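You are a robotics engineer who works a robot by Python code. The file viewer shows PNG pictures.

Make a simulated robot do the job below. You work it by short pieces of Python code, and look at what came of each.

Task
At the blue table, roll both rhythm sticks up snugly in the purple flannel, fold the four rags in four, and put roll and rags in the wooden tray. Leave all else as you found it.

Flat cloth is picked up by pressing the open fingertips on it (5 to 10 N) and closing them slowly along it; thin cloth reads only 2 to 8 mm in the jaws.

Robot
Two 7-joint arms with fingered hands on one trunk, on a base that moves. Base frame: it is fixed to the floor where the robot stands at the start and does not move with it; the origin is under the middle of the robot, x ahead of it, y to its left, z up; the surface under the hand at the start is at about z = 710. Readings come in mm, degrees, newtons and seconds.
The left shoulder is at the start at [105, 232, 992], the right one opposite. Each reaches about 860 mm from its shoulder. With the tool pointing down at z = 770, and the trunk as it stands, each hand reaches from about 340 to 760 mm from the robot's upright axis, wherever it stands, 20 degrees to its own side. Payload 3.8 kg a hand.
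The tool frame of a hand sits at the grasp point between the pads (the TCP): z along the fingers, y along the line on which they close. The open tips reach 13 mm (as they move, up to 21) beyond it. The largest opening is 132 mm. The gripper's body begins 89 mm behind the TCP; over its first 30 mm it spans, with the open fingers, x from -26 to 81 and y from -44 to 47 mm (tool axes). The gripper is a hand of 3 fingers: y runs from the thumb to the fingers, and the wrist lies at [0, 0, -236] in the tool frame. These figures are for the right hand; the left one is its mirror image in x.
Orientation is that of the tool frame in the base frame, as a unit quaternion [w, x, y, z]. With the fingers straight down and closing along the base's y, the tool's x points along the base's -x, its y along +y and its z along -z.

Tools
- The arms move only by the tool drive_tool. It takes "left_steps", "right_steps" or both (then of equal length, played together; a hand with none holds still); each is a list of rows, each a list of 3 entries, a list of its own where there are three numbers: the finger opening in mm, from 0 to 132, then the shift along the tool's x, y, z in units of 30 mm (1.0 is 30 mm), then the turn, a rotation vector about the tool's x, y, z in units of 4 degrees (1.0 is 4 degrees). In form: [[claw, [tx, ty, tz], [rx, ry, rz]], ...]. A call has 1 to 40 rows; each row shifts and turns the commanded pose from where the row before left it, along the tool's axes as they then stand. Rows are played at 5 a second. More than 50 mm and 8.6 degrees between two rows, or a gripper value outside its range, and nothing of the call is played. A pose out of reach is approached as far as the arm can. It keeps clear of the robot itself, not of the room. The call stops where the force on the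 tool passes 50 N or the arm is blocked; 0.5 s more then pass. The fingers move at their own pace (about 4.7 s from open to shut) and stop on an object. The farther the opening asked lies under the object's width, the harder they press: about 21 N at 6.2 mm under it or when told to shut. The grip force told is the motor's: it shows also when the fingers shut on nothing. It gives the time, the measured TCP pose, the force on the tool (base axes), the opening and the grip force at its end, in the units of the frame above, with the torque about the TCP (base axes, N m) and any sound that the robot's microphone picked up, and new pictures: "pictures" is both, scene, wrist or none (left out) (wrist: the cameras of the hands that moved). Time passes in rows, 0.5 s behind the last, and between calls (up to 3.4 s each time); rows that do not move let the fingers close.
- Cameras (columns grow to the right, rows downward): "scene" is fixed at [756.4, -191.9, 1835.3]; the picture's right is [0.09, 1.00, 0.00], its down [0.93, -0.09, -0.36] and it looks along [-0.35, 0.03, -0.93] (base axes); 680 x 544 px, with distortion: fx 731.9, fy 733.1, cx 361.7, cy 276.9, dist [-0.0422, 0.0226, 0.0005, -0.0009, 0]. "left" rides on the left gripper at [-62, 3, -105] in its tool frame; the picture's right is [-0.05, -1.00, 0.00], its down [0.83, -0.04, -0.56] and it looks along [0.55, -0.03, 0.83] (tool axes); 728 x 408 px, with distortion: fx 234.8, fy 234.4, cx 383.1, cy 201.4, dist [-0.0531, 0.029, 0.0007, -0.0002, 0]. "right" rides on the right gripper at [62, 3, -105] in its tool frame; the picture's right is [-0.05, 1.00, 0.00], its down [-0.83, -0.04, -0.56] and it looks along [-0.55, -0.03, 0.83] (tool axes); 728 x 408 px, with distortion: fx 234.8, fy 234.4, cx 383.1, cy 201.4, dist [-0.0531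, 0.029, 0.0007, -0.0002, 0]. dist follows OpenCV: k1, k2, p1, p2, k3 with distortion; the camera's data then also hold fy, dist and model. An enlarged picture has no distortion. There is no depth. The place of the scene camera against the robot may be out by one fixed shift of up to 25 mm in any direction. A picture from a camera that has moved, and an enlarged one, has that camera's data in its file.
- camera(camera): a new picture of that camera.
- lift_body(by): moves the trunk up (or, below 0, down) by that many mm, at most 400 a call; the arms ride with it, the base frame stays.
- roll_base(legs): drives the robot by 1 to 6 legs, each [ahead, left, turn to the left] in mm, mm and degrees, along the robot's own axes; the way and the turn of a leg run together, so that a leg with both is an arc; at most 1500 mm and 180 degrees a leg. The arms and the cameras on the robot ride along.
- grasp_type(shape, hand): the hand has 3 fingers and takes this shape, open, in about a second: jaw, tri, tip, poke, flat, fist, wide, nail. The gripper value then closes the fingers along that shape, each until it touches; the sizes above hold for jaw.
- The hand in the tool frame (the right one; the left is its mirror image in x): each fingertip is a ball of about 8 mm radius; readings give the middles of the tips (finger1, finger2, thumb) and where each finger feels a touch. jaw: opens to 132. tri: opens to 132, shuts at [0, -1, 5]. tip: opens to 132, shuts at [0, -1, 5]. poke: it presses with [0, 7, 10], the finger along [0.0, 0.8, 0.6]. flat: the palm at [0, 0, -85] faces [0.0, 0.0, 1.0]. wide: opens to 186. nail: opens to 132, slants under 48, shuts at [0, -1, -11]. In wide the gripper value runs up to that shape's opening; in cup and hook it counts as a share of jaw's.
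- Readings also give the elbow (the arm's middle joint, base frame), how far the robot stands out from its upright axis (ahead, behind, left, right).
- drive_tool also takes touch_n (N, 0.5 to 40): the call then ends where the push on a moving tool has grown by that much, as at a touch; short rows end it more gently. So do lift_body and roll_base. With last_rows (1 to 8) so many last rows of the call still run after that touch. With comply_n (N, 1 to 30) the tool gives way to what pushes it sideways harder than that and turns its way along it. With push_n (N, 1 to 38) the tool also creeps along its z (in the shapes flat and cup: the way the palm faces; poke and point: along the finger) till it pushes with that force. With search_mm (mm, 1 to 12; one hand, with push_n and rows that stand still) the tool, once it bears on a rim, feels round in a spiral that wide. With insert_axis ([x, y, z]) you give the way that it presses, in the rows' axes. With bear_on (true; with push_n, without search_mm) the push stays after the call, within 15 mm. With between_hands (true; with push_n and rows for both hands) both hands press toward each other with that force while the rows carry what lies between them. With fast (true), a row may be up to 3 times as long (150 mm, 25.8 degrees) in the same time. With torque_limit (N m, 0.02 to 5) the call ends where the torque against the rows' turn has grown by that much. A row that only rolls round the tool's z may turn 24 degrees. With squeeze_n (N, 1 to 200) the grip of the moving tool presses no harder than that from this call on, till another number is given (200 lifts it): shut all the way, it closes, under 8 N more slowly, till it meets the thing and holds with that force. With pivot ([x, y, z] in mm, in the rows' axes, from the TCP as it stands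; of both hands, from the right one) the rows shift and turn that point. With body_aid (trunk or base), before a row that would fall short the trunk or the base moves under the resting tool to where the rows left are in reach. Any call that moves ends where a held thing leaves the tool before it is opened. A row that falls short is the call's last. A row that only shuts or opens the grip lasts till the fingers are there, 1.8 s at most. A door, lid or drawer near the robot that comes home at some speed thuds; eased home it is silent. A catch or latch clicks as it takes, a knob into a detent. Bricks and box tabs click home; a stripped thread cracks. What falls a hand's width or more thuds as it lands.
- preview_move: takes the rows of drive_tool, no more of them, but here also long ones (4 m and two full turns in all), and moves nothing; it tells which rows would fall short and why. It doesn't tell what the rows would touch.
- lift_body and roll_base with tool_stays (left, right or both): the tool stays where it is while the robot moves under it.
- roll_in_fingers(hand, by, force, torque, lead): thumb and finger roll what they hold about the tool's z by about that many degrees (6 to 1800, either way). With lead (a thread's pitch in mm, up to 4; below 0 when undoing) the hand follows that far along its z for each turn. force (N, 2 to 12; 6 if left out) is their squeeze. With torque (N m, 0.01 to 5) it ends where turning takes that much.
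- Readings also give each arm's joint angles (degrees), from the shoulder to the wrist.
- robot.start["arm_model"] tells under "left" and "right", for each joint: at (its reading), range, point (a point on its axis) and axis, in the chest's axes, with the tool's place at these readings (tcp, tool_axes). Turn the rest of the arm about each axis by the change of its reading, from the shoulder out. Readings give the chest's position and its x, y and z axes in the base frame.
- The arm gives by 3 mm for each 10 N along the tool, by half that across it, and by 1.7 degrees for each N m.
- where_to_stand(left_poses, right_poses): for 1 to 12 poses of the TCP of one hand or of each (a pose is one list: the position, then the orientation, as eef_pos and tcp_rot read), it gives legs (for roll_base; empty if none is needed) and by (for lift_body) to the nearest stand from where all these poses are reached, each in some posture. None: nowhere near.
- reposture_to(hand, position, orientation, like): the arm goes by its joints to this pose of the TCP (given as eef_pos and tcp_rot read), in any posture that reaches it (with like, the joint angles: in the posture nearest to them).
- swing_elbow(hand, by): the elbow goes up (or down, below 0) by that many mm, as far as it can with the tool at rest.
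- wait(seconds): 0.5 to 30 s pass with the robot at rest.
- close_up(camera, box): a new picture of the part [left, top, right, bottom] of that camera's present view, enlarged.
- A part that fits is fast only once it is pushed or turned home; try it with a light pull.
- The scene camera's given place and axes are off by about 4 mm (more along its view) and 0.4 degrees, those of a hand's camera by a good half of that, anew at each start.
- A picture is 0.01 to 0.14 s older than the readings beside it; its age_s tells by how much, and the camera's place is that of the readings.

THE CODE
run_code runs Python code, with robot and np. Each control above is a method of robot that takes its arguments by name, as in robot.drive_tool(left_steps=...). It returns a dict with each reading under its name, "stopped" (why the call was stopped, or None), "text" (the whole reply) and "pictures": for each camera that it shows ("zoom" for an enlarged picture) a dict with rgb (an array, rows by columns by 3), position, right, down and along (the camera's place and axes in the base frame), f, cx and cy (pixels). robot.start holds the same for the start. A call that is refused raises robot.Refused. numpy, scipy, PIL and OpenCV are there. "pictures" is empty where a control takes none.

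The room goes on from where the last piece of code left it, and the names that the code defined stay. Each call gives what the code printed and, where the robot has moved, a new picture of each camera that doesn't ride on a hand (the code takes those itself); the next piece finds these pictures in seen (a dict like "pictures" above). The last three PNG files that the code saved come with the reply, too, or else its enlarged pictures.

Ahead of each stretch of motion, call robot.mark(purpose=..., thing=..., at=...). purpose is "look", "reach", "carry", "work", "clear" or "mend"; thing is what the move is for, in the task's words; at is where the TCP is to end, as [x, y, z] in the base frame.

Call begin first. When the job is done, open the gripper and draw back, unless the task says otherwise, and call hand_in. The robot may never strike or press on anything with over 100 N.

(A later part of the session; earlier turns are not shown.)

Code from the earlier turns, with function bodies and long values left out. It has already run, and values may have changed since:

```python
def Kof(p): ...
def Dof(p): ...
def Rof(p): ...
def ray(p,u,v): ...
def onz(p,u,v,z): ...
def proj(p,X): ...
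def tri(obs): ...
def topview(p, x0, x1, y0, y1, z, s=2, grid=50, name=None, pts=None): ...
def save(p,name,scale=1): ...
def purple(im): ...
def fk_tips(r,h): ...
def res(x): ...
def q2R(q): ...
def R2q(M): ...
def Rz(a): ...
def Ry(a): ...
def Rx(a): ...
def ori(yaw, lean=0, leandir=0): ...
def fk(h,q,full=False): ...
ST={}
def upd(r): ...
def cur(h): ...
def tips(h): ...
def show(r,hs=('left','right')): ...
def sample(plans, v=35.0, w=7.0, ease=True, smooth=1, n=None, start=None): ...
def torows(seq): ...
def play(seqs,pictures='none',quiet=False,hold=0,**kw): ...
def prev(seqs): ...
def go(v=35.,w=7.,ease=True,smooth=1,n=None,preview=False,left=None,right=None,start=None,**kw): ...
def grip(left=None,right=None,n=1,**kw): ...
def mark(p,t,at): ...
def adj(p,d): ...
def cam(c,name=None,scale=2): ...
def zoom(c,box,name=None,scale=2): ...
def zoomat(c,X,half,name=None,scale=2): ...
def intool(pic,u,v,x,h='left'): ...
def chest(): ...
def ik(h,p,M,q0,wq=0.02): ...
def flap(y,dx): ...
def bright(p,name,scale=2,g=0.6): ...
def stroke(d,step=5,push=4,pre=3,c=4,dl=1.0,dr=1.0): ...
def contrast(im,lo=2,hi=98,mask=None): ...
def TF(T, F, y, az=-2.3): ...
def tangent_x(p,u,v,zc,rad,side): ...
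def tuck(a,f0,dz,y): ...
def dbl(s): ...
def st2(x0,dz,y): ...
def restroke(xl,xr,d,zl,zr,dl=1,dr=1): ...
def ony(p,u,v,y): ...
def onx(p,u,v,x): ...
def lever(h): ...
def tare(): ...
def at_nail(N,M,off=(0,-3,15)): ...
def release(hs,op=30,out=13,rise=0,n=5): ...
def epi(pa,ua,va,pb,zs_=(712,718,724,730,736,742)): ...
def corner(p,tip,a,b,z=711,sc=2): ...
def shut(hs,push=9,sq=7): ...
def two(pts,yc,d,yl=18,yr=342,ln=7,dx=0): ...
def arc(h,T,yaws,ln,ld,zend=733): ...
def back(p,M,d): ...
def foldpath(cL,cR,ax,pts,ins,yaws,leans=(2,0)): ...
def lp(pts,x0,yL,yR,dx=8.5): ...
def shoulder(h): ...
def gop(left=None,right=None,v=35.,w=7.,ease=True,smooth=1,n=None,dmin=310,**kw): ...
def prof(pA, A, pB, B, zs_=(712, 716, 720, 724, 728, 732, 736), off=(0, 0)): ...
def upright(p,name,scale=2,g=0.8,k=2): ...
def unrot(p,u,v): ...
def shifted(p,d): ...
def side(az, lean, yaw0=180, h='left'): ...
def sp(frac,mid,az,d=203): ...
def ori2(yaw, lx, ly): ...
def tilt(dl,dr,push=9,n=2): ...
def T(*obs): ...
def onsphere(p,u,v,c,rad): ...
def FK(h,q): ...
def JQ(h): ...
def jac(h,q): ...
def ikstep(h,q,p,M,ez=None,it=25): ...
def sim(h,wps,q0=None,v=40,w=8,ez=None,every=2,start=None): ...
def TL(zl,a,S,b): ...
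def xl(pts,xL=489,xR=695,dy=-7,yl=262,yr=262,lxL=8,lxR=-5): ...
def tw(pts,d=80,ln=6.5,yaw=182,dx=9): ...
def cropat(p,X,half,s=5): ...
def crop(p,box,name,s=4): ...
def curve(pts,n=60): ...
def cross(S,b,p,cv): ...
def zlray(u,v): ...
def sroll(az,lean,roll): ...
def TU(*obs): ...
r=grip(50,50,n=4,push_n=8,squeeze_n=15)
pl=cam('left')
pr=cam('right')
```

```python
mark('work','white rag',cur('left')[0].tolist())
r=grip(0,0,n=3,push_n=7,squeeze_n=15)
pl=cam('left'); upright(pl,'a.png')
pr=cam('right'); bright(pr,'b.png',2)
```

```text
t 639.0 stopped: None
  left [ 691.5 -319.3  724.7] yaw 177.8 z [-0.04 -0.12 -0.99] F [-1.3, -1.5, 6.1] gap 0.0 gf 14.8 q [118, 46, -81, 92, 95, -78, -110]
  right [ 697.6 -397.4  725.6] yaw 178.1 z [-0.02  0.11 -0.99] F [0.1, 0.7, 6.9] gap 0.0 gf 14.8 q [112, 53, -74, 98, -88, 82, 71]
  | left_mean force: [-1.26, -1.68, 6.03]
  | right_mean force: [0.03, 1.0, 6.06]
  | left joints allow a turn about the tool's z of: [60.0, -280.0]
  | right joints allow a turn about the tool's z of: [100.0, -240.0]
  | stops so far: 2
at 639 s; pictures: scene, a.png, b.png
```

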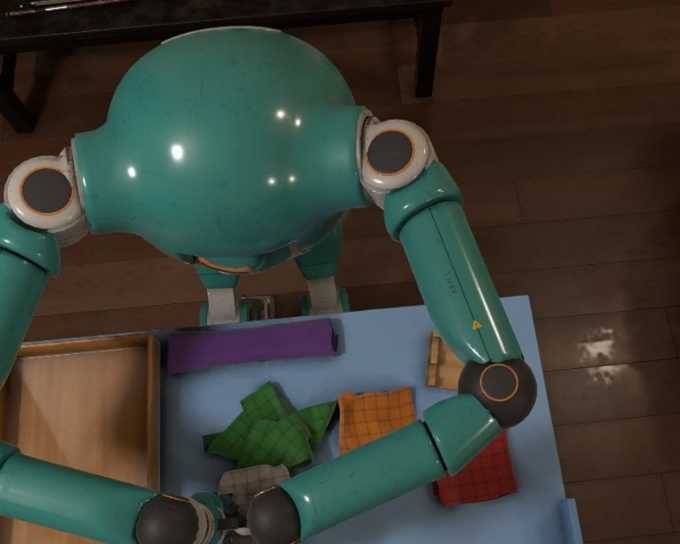

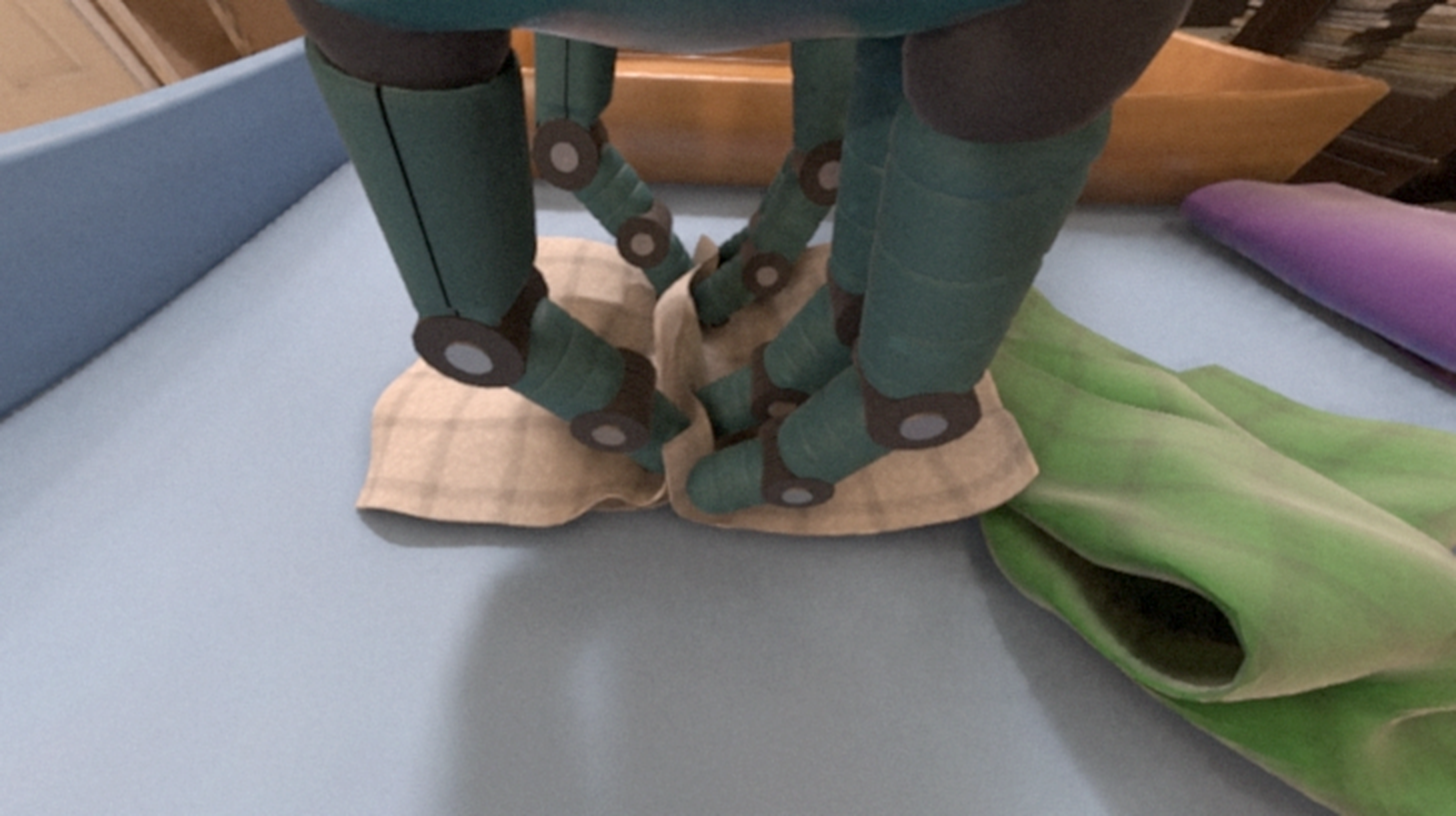

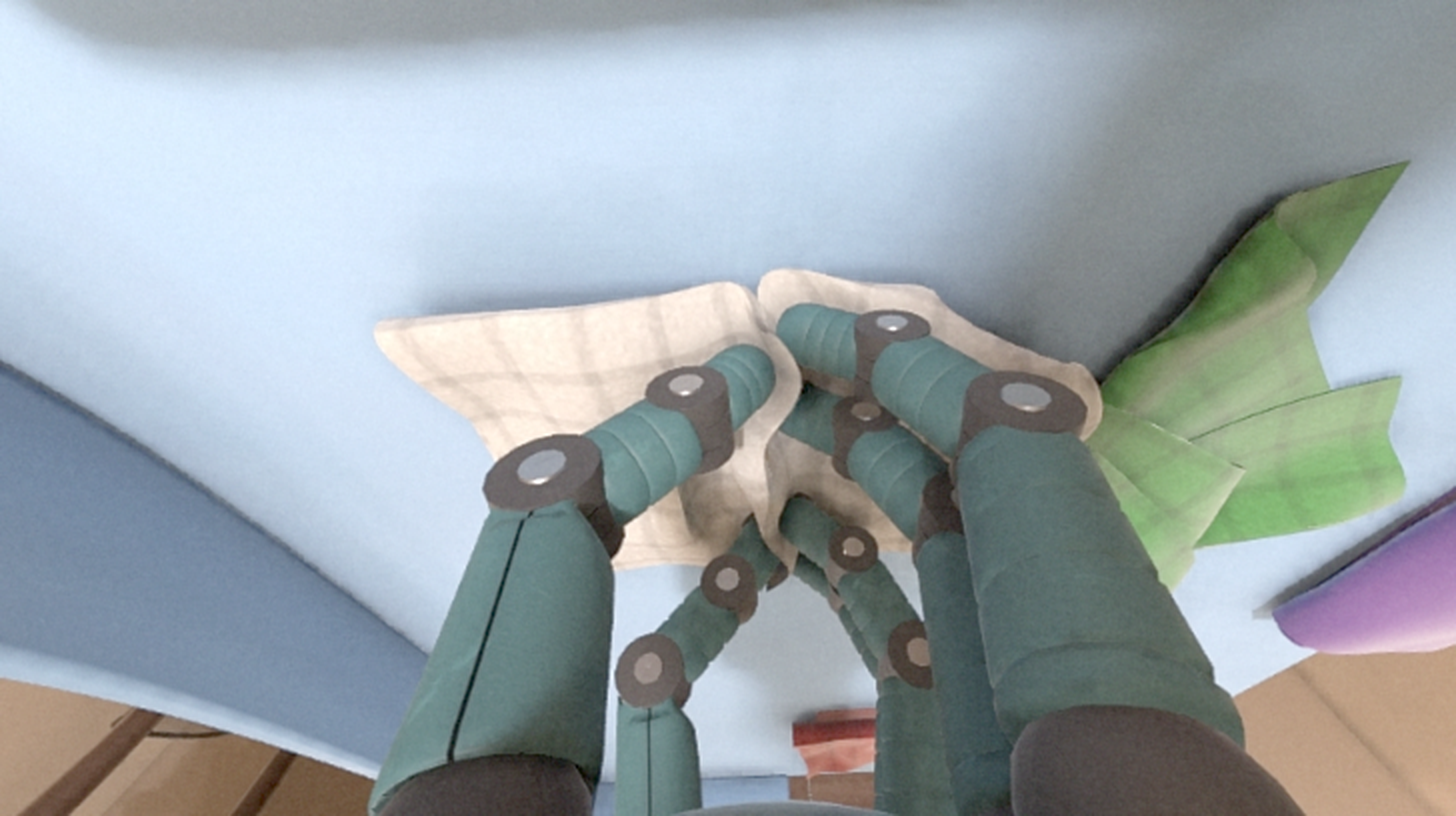

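```python
W=tw([(693,-358.5,760,-3,14),(688,-358.5,815,-14,20),(680,-358.5,852,-28,16)],d=78,yaw=178,dx=6)
W2=tw([(696,-358.5,812,-29,14),(732,-358.5,786,-24,14),(773,-358.5,754,-14,12),(795,-358.5,733,-8,8)],d=78,yaw=178,dx=6)
WA={h:W[h]+W2[h] for h in W}
sim('left',WA['left'],every=4); sim('right',WA['right'],every=4)
go(**WA,preview=True)
mark('work','white rag',[677,-319.5,852])
r=gop(**W,v=20,w=5)
pl=cam('left'); upright(pl,'a.png')
pr=cam('right'); bright(pr,'b.png',2)
ps=cam('scene'); bright(ps,'c.png',2)
```

```text
0 [ 118   46  -81   92   95  -78 -110] elbow [584. -18. 991.] margin 36 j 6
4 [ 122   46  -78   89  103  -85 -112] elbow [ 585.  -23. 1014.] margin 30 j 6
8 [ 126   39  -75   67  120 -103 -122] elbow [ 591.  -65. 1026.] margin 11 j 6
12 [ 124   34  -76   56  119 -105 -129] elbow [ 594.  -89. 1007.] margin 9 j 6
16 [ 123   31  -78   49  113 -100 -135] elbow [ 594. -105.  998.] margin 14 j 6
20 [ 122   31  -80   49  107  -92 -137] elbow [ 594. -105.  992.] margin 22 j 6
24 [ 121   31  -81   50  104  -87 -137] elbow [ 594. -103.  985.] margin 28 j 6
0 [113  53 -74  98 -89  81  71] elbow [ 570. -692.  976.] margin 33 j 6
4 [117  53 -72  93 -80  89  68] elbow [ 573. -684.  999.] margin 26 j 6
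8 [122  46 -70  71 -63 107  60] elbow [ 585. -640. 1016.] margin 8 j 6
12 [120  41 -72  61 -64 108  54] elbow [ 591. -617.  998.] margin 6 j 6
16 [120  38 -73  55 -71 103  47] elbow [ 593. -603.  991.] margin 12 j 6
20 [119  38 -75  54 -77  95  45] elbow [ 593. -603.  984.] margin 20 j 6
24 [118  38 -76  55 -80  89  45] elbow [ 593. -605.  978.] margin 25 j 6
preview: every row is in reach
left fingertips at the last pose, as now bent (base frame): [[785.0, -306.0, 725.0], [786.0, -330.0, 726.0], [799.0, -318.0, 725.0]]
right fingertips at the last pose, as now bent (base frame): [[788.0, -409.0, 725.0], [792.0, -386.0, 726.0], [805.0, -398.0, 725.0]]
t 641.6 stopped: None
  left [ 677.4 -318.6  849. ] yaw 176.5 z [-0.46 -0.1  -0.88] F [0.6, -0.7, -0.1] gap 0.0 gf 14.4 q [126, 38, -74, 65, 121, -106, -122]
  right [ 682.9 -398.4  849.3] yaw 179.3 z [-0.47  0.09 -0.88] F [-0.2, -0.7, 0.5] gap 0.0 gf 14.9 q [124, 45, -73, 69, -59, 108, 59]
  | left joints allow a turn about the tool's z of: [50.0, -310.0]
  | right joints allow a turn about the tool's z of: [120.0, -230.0]
  | stops so far: 2
  err left [ 0.4  0.9 -3. ] 0.5
  err right [-0.1 -0.9 -3.7] 0.4
at 642 s; pictures: scene, a.png, b.png, c.png
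```

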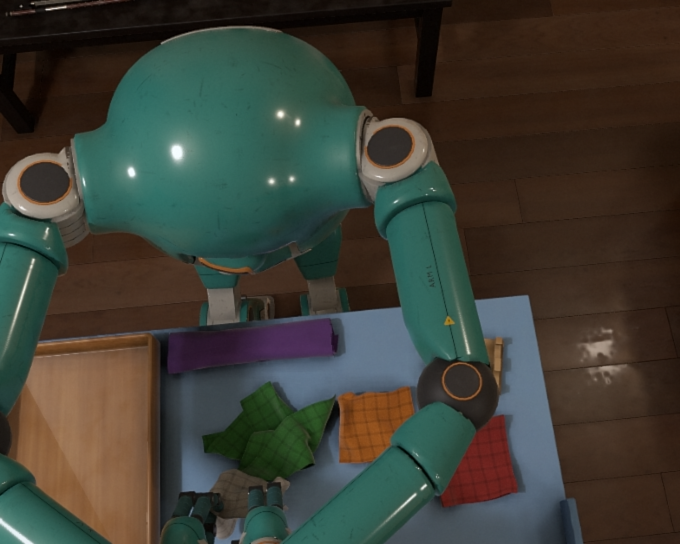

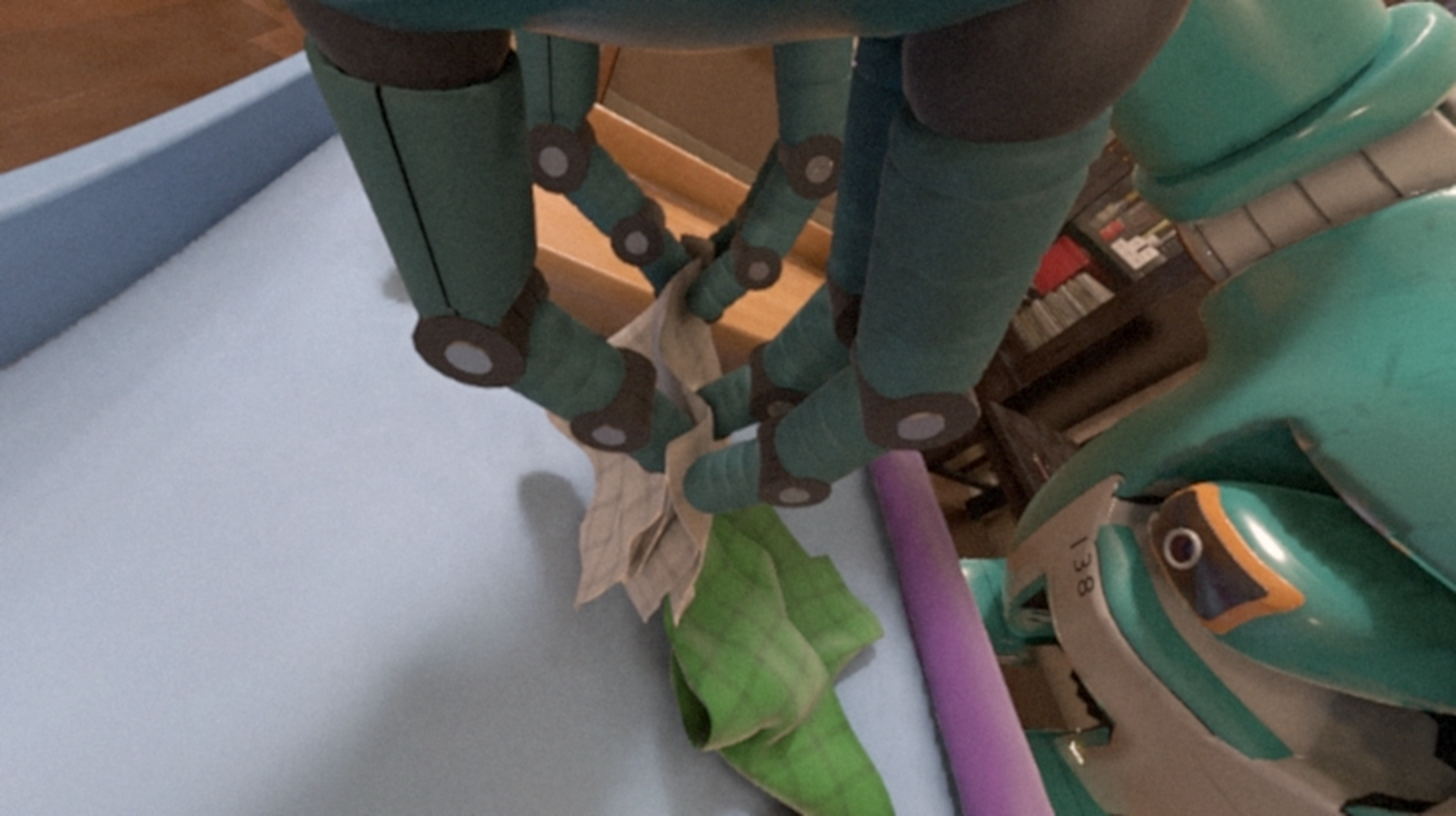

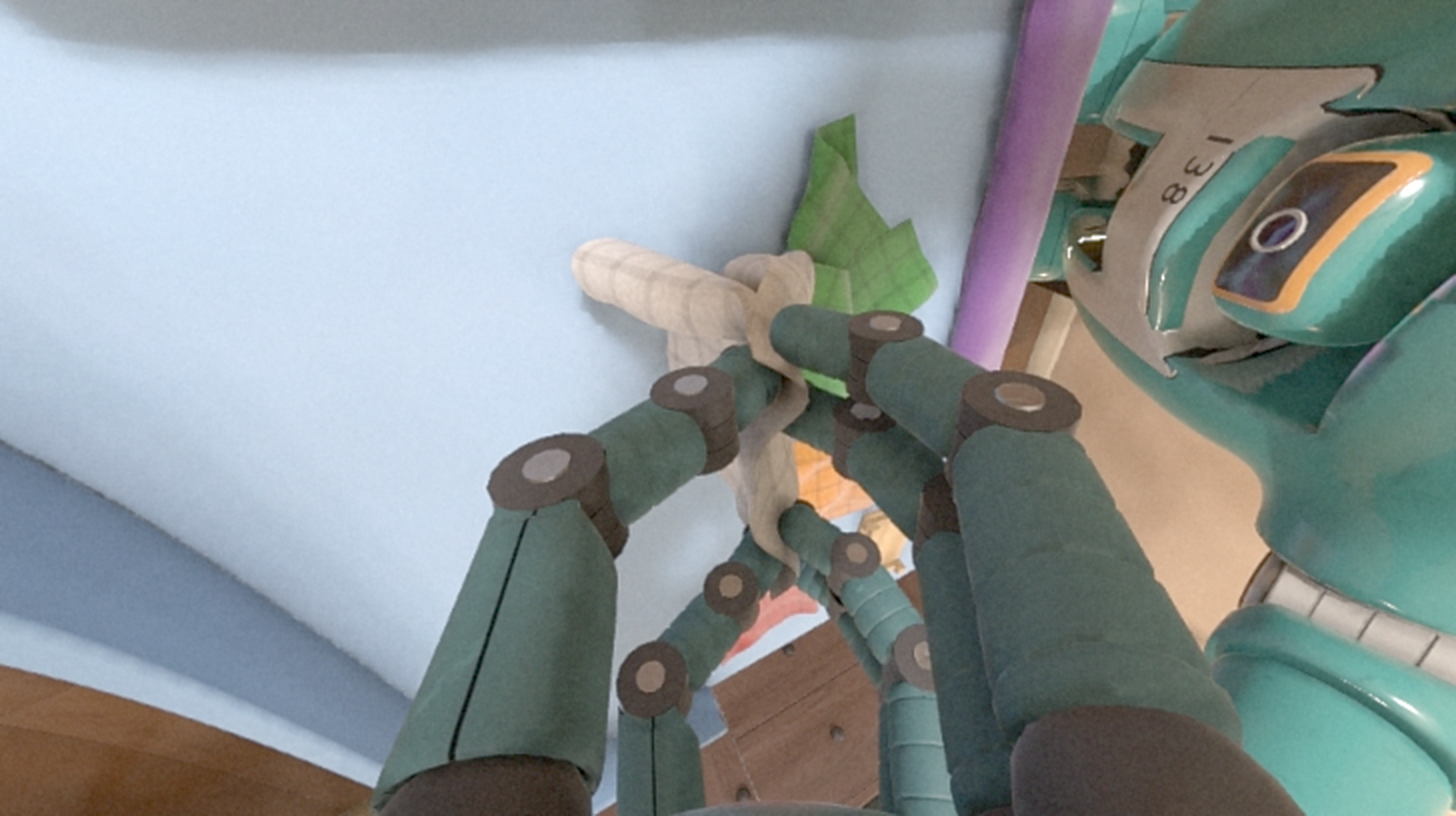

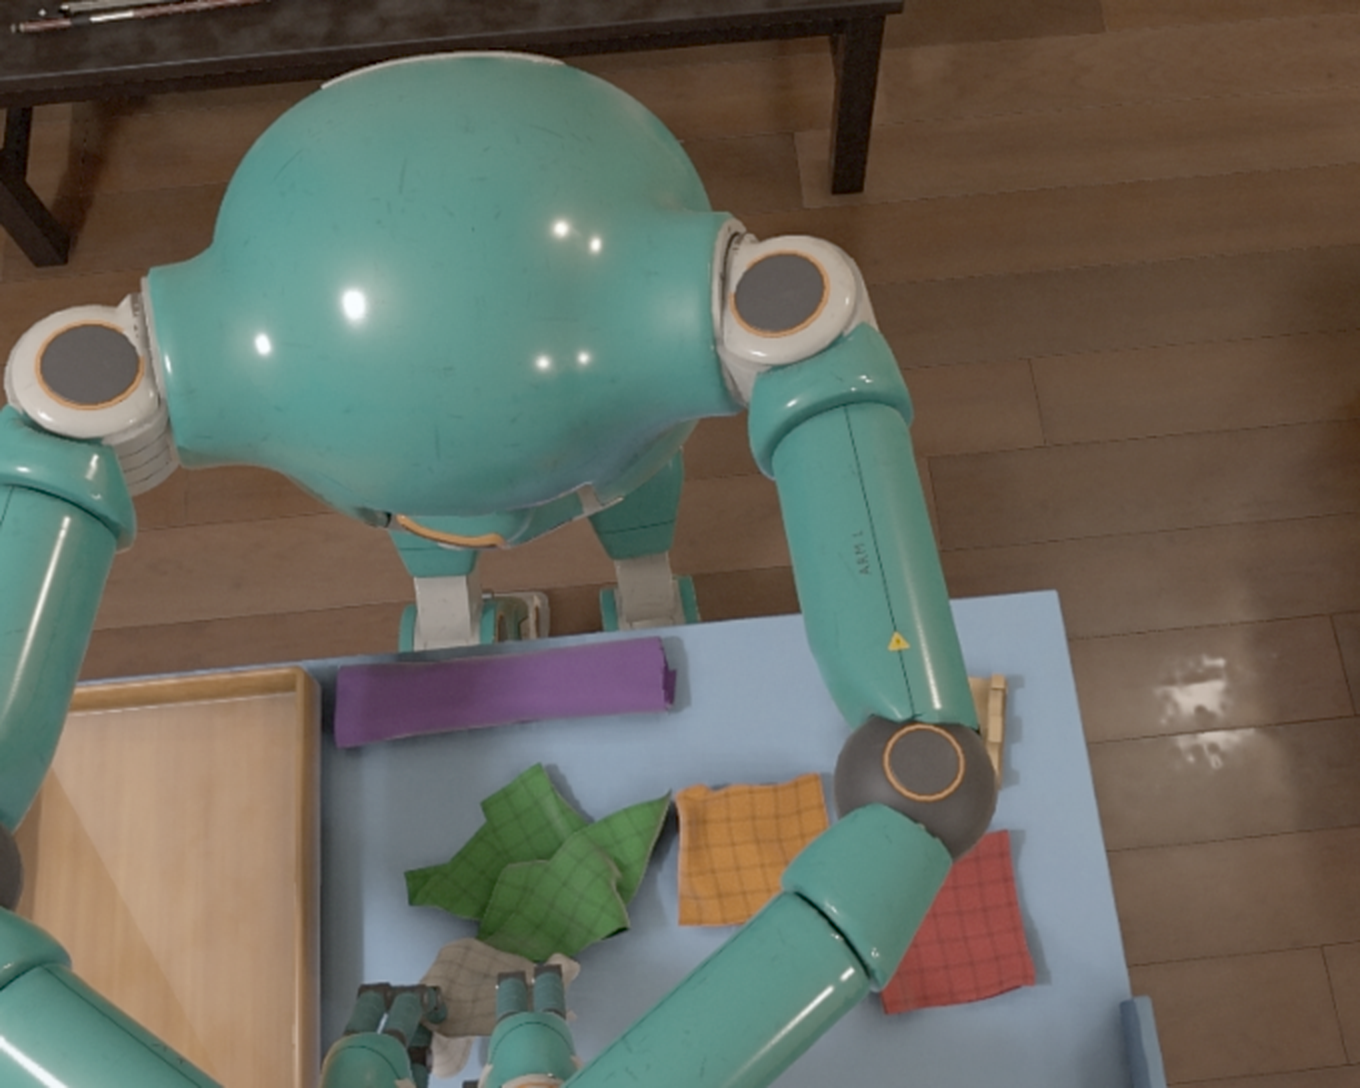

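```python
print(tri([(pl,*unrot(pl,548,410)),(pr,578/2,258/2)]))
for uv in [(576,605),(645,622),(676,624)]:
    u,v=unrot(pl,*uv); print(uv,[onz(pl,u,v,z).round() for z in (735,750)])
print('scene',[onz(ps,578/2,965/2,z).round() for z in (735,750)],[onz(ps,575/2,1020/2,z).round() for z in (735,750)])
zl=zoom('left',[300,60,500,230]); upright(zl,'a.png')
zr=zoom('right',[270,90,450,220],'b.png')
zs=zoom('scene',[190,440,320,544],'c.png')
```

```text
(array([ 704.99830232, -400.95399982,  735.48363938]), [4.3, 4.3])
(576, 605) [array([ 672., -307.,  735.]), array([ 675., -302.,  750.])]
(645, 622) [array([ 640., -304.,  735.]), array([ 646., -300.,  750.])]
(676, 624) [array([ 625., -305.,  735.]), array([ 632., -301.,  750.])]
scene [array([ 636., -295.,  735.]), array([ 638., -293.,  750.])] [array([ 674., -299.,  735.]), array([ 675., -298.,  750.])]
at 642 s; pictures: a.png, b.png, c.png
```

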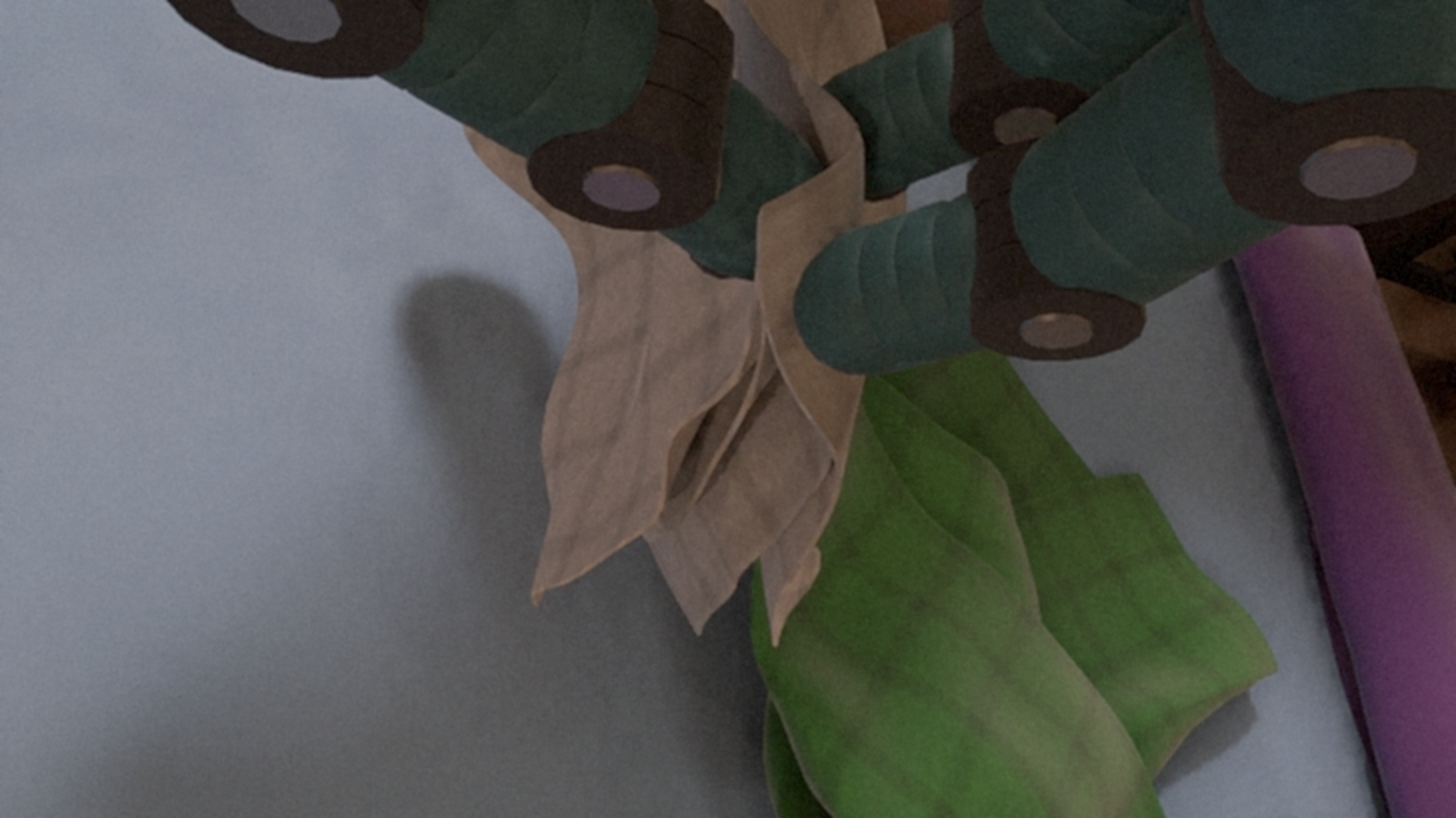

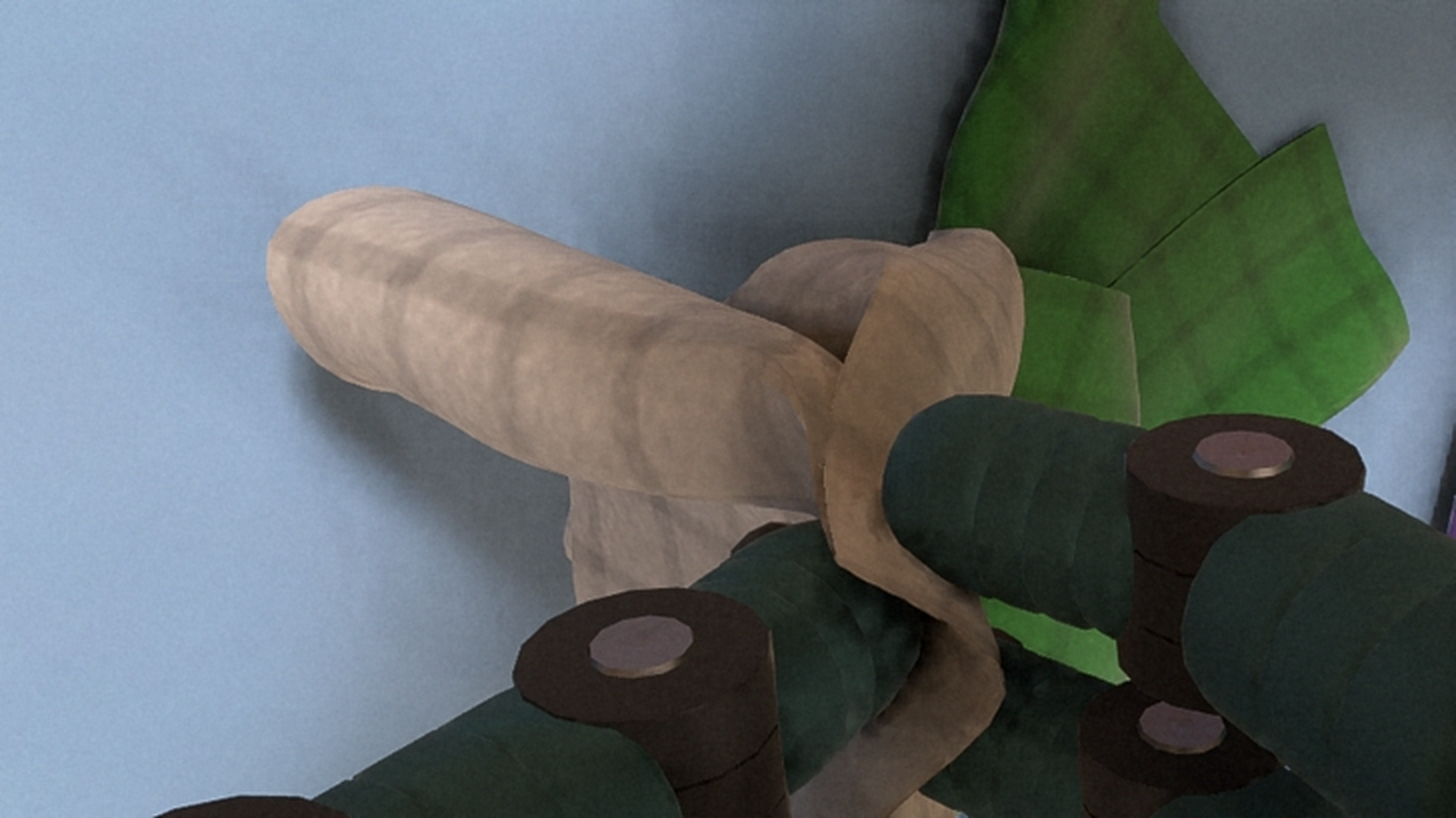

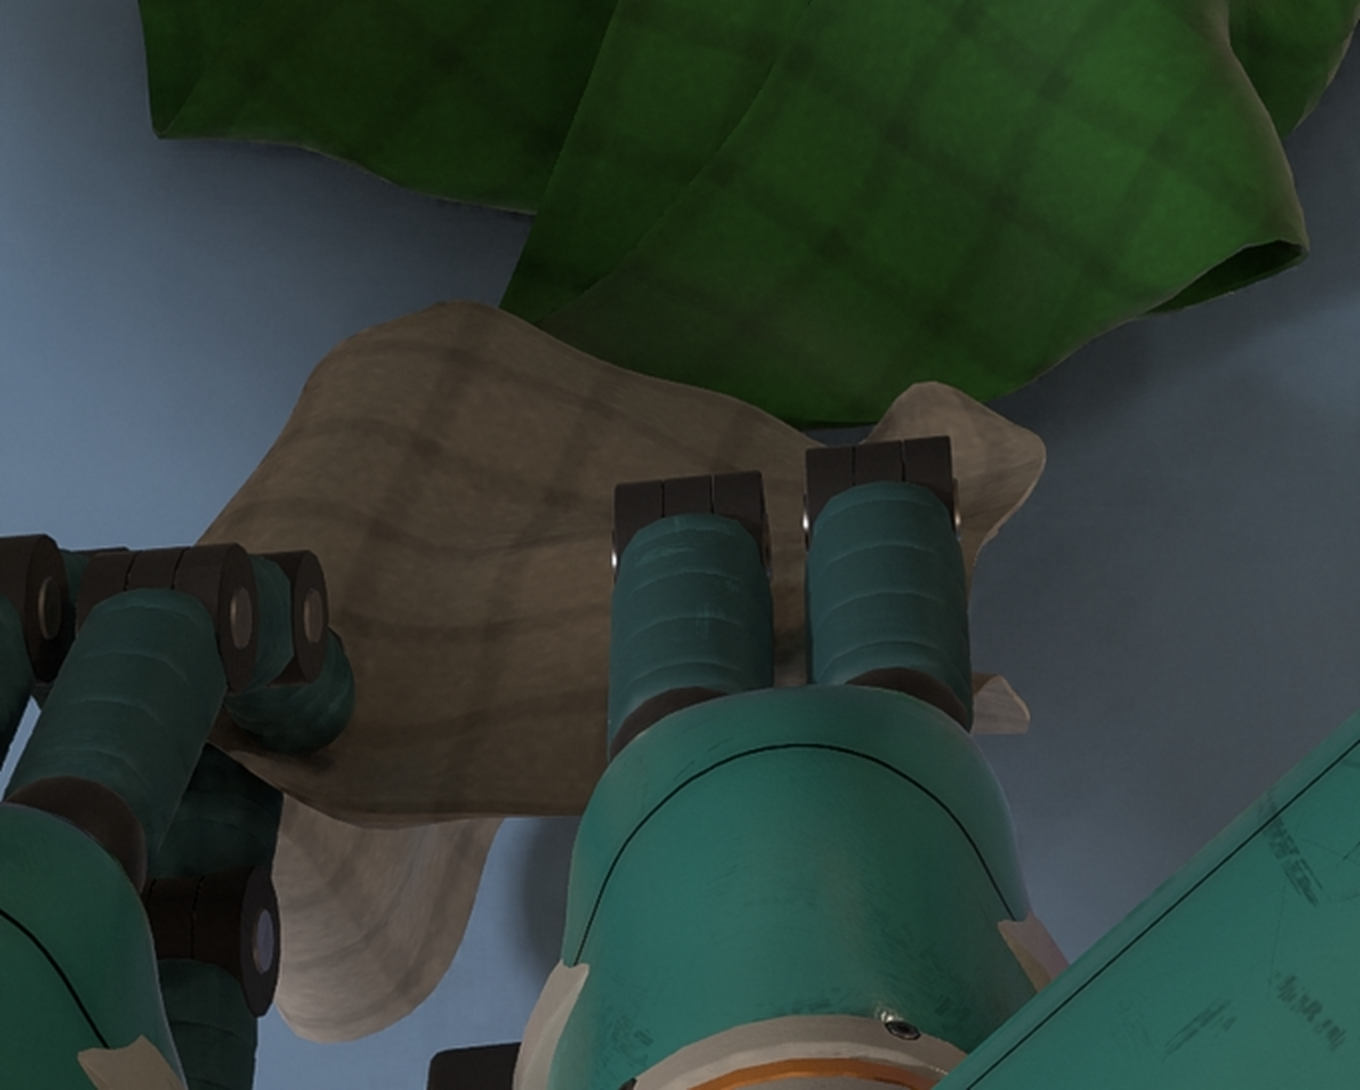

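```python
W=tw([(664,-358.5,833,-29,12),(676,-358.5,818,-29,12),(703,-358.5,813,-28,14),(738,-358.5,792,-23,14),(775,-358.5,759,-14,12),(797,-358.5,735,-8,8)],d=79,yaw=178,dx=6)
go(**W,preview=True)
mark('work','white rag',[794,-319,735])
r=gop(**W,v=14,w=5)
print(ST['left_elbow'],ST['right_elbow'])
pl=cam('left'); upright(pl,'a.png')
pr=cam('right'); bright(pr,'b.png',2)
ps=cam('scene'); bright(ps,'c.png',2)
```

```text
preview: every row is in reach
left fingertips at the last pose, as now bent (base frame): [[787.0, -308.0, 730.0], [787.0, -332.0, 730.0], [799.0, -320.0, 729.0]]
right fingertips at the last pose, as now bent (base frame): [[791.0, -408.0, 732.0], [794.0, -384.0, 732.0], [807.0, -397.0, 731.0]]
t 646.5 stopped: None
  left [ 793.9 -320.2  734.2] yaw 177.4 z [-0.14 -0.12 -0.98] F [0.5, -0.6, 0.5] gap 0.0 gf 14.8 q [121, 30, -79, 48, 102, -88, -138]
  right [ 800.2 -397.8  735.6] yaw 178.2 z [-0.14  0.12 -0.98] F [-0.1, -0.2, 0.9] gap 0.0 gf 14.5 q [119, 38, -78, 54, -78, 88, 44]
  | left joints allow a turn about the tool's z of: [30.0, -320.0]
  | right joints allow a turn about the tool's z of: [130.0, -210.0]
  | stops so far: 2
[595.0, -106.0, 981.9] [594.0, -603.9, 983.2]
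at 647 s; pictures: scene, a.png, b.png, c.png
```

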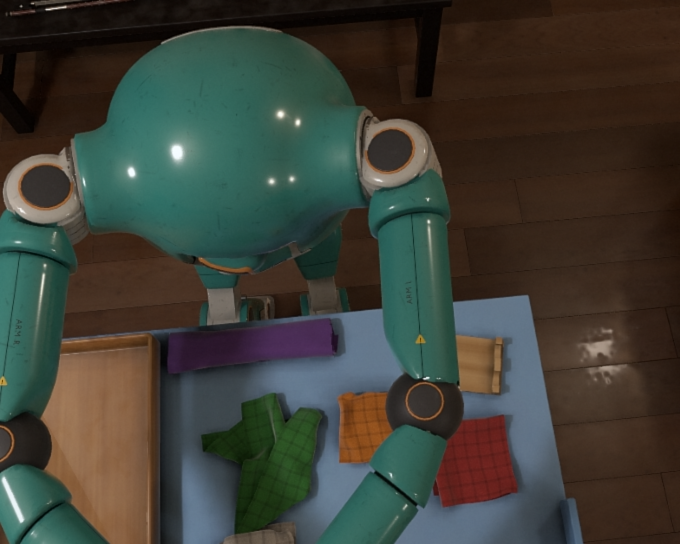

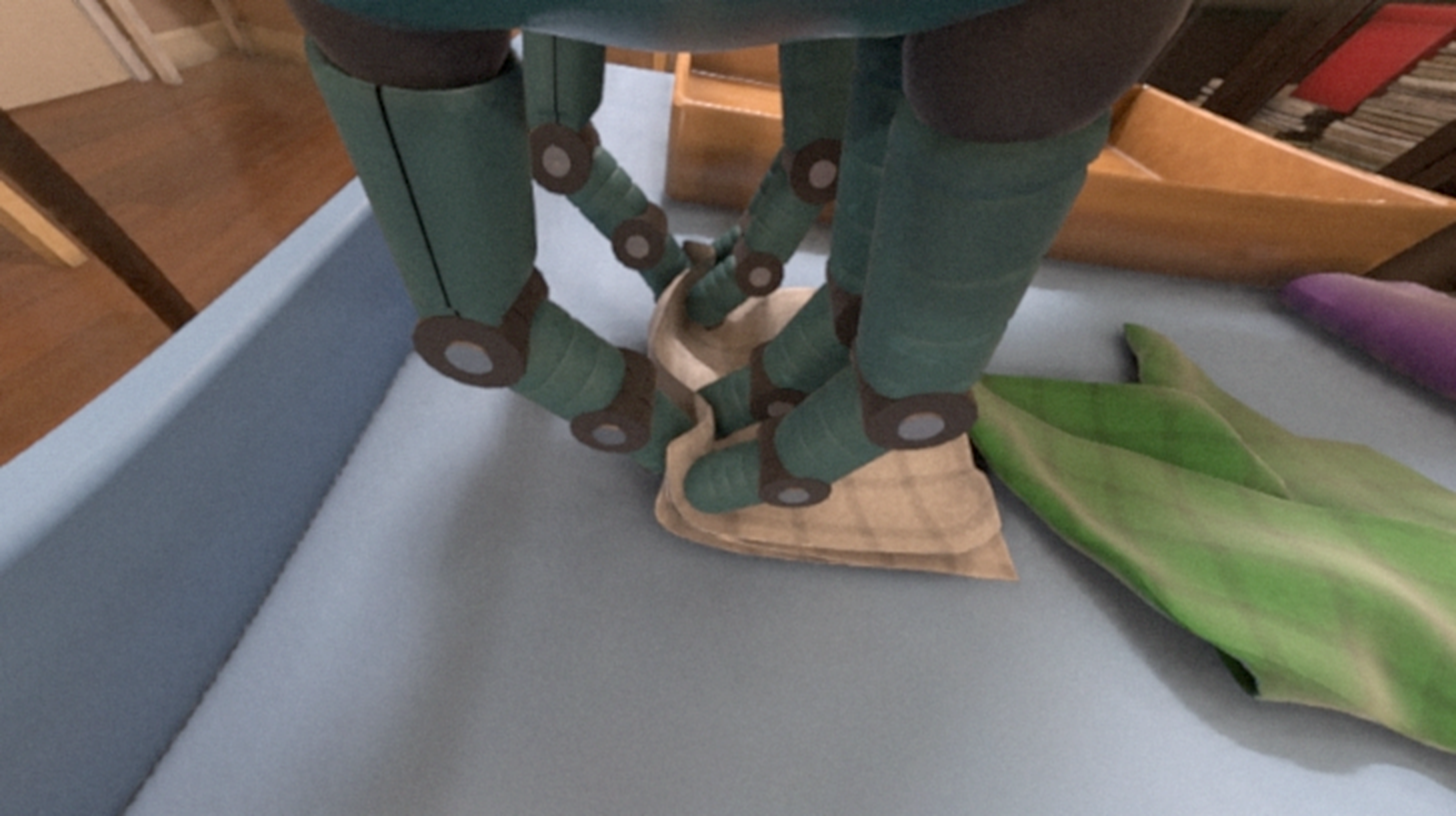

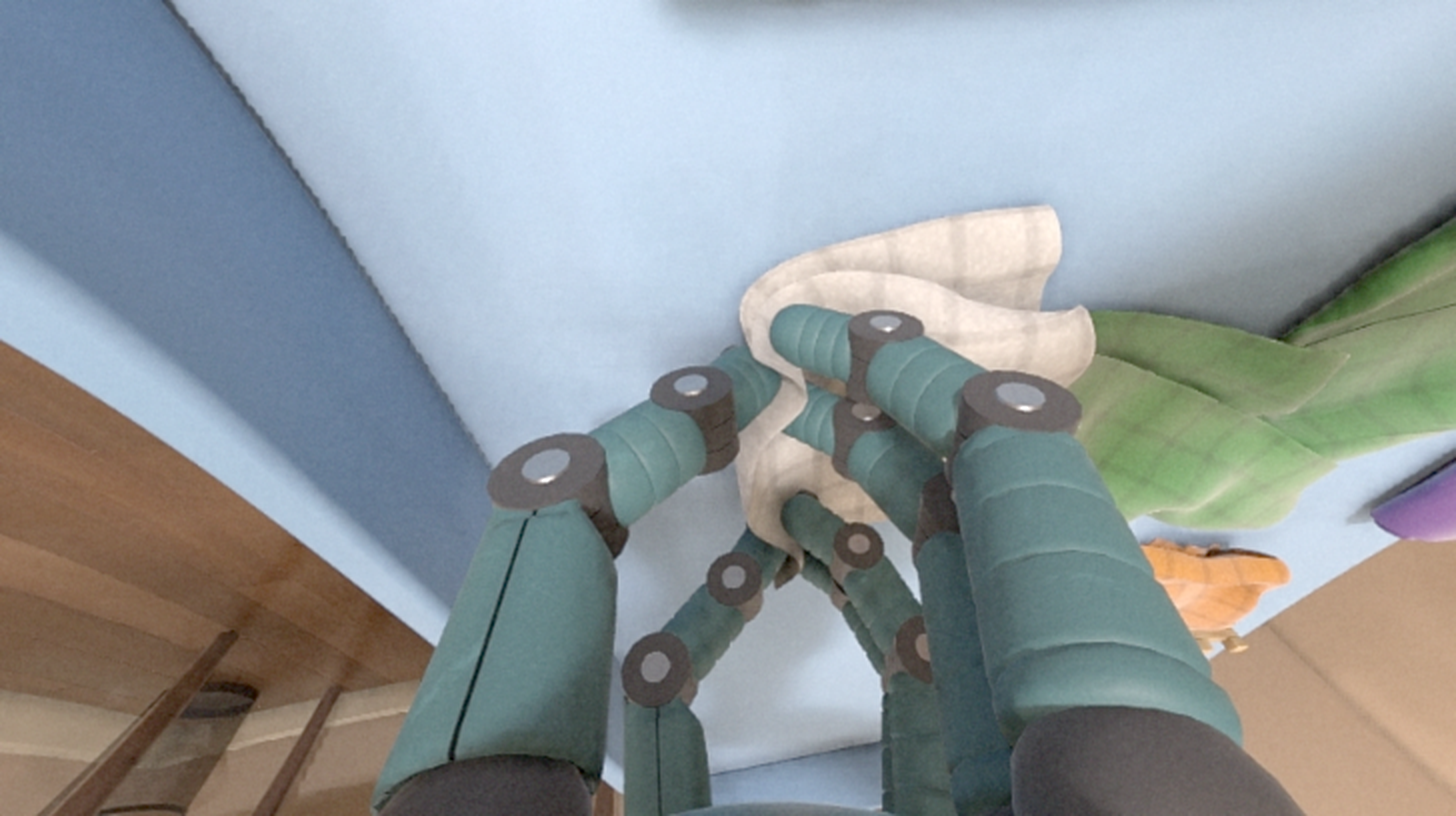

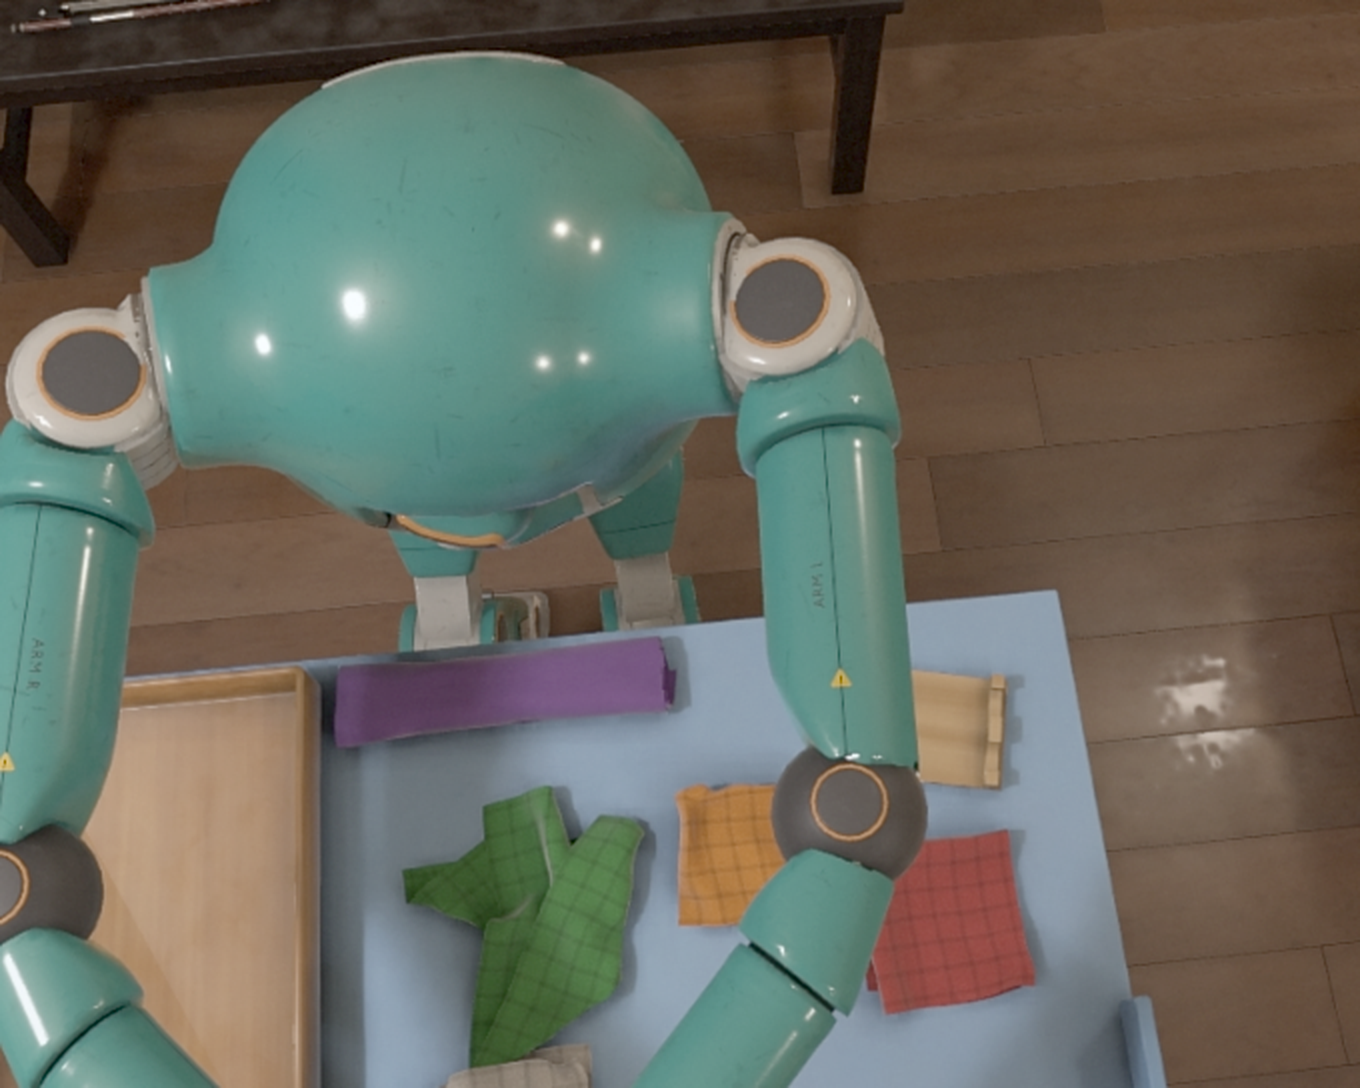

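```python
topview(pr,600,860,-460,-240,716,s=3.5,grid=20,name='a.png')
topview(pl,600,860,-460,-240,716,s=3.5,grid=20,name='b.png')
zs=zoom('scene',[205,484,305,544],'c.png')
```

```text
at 647 s; pictures: a.png, b.png, c.png
```

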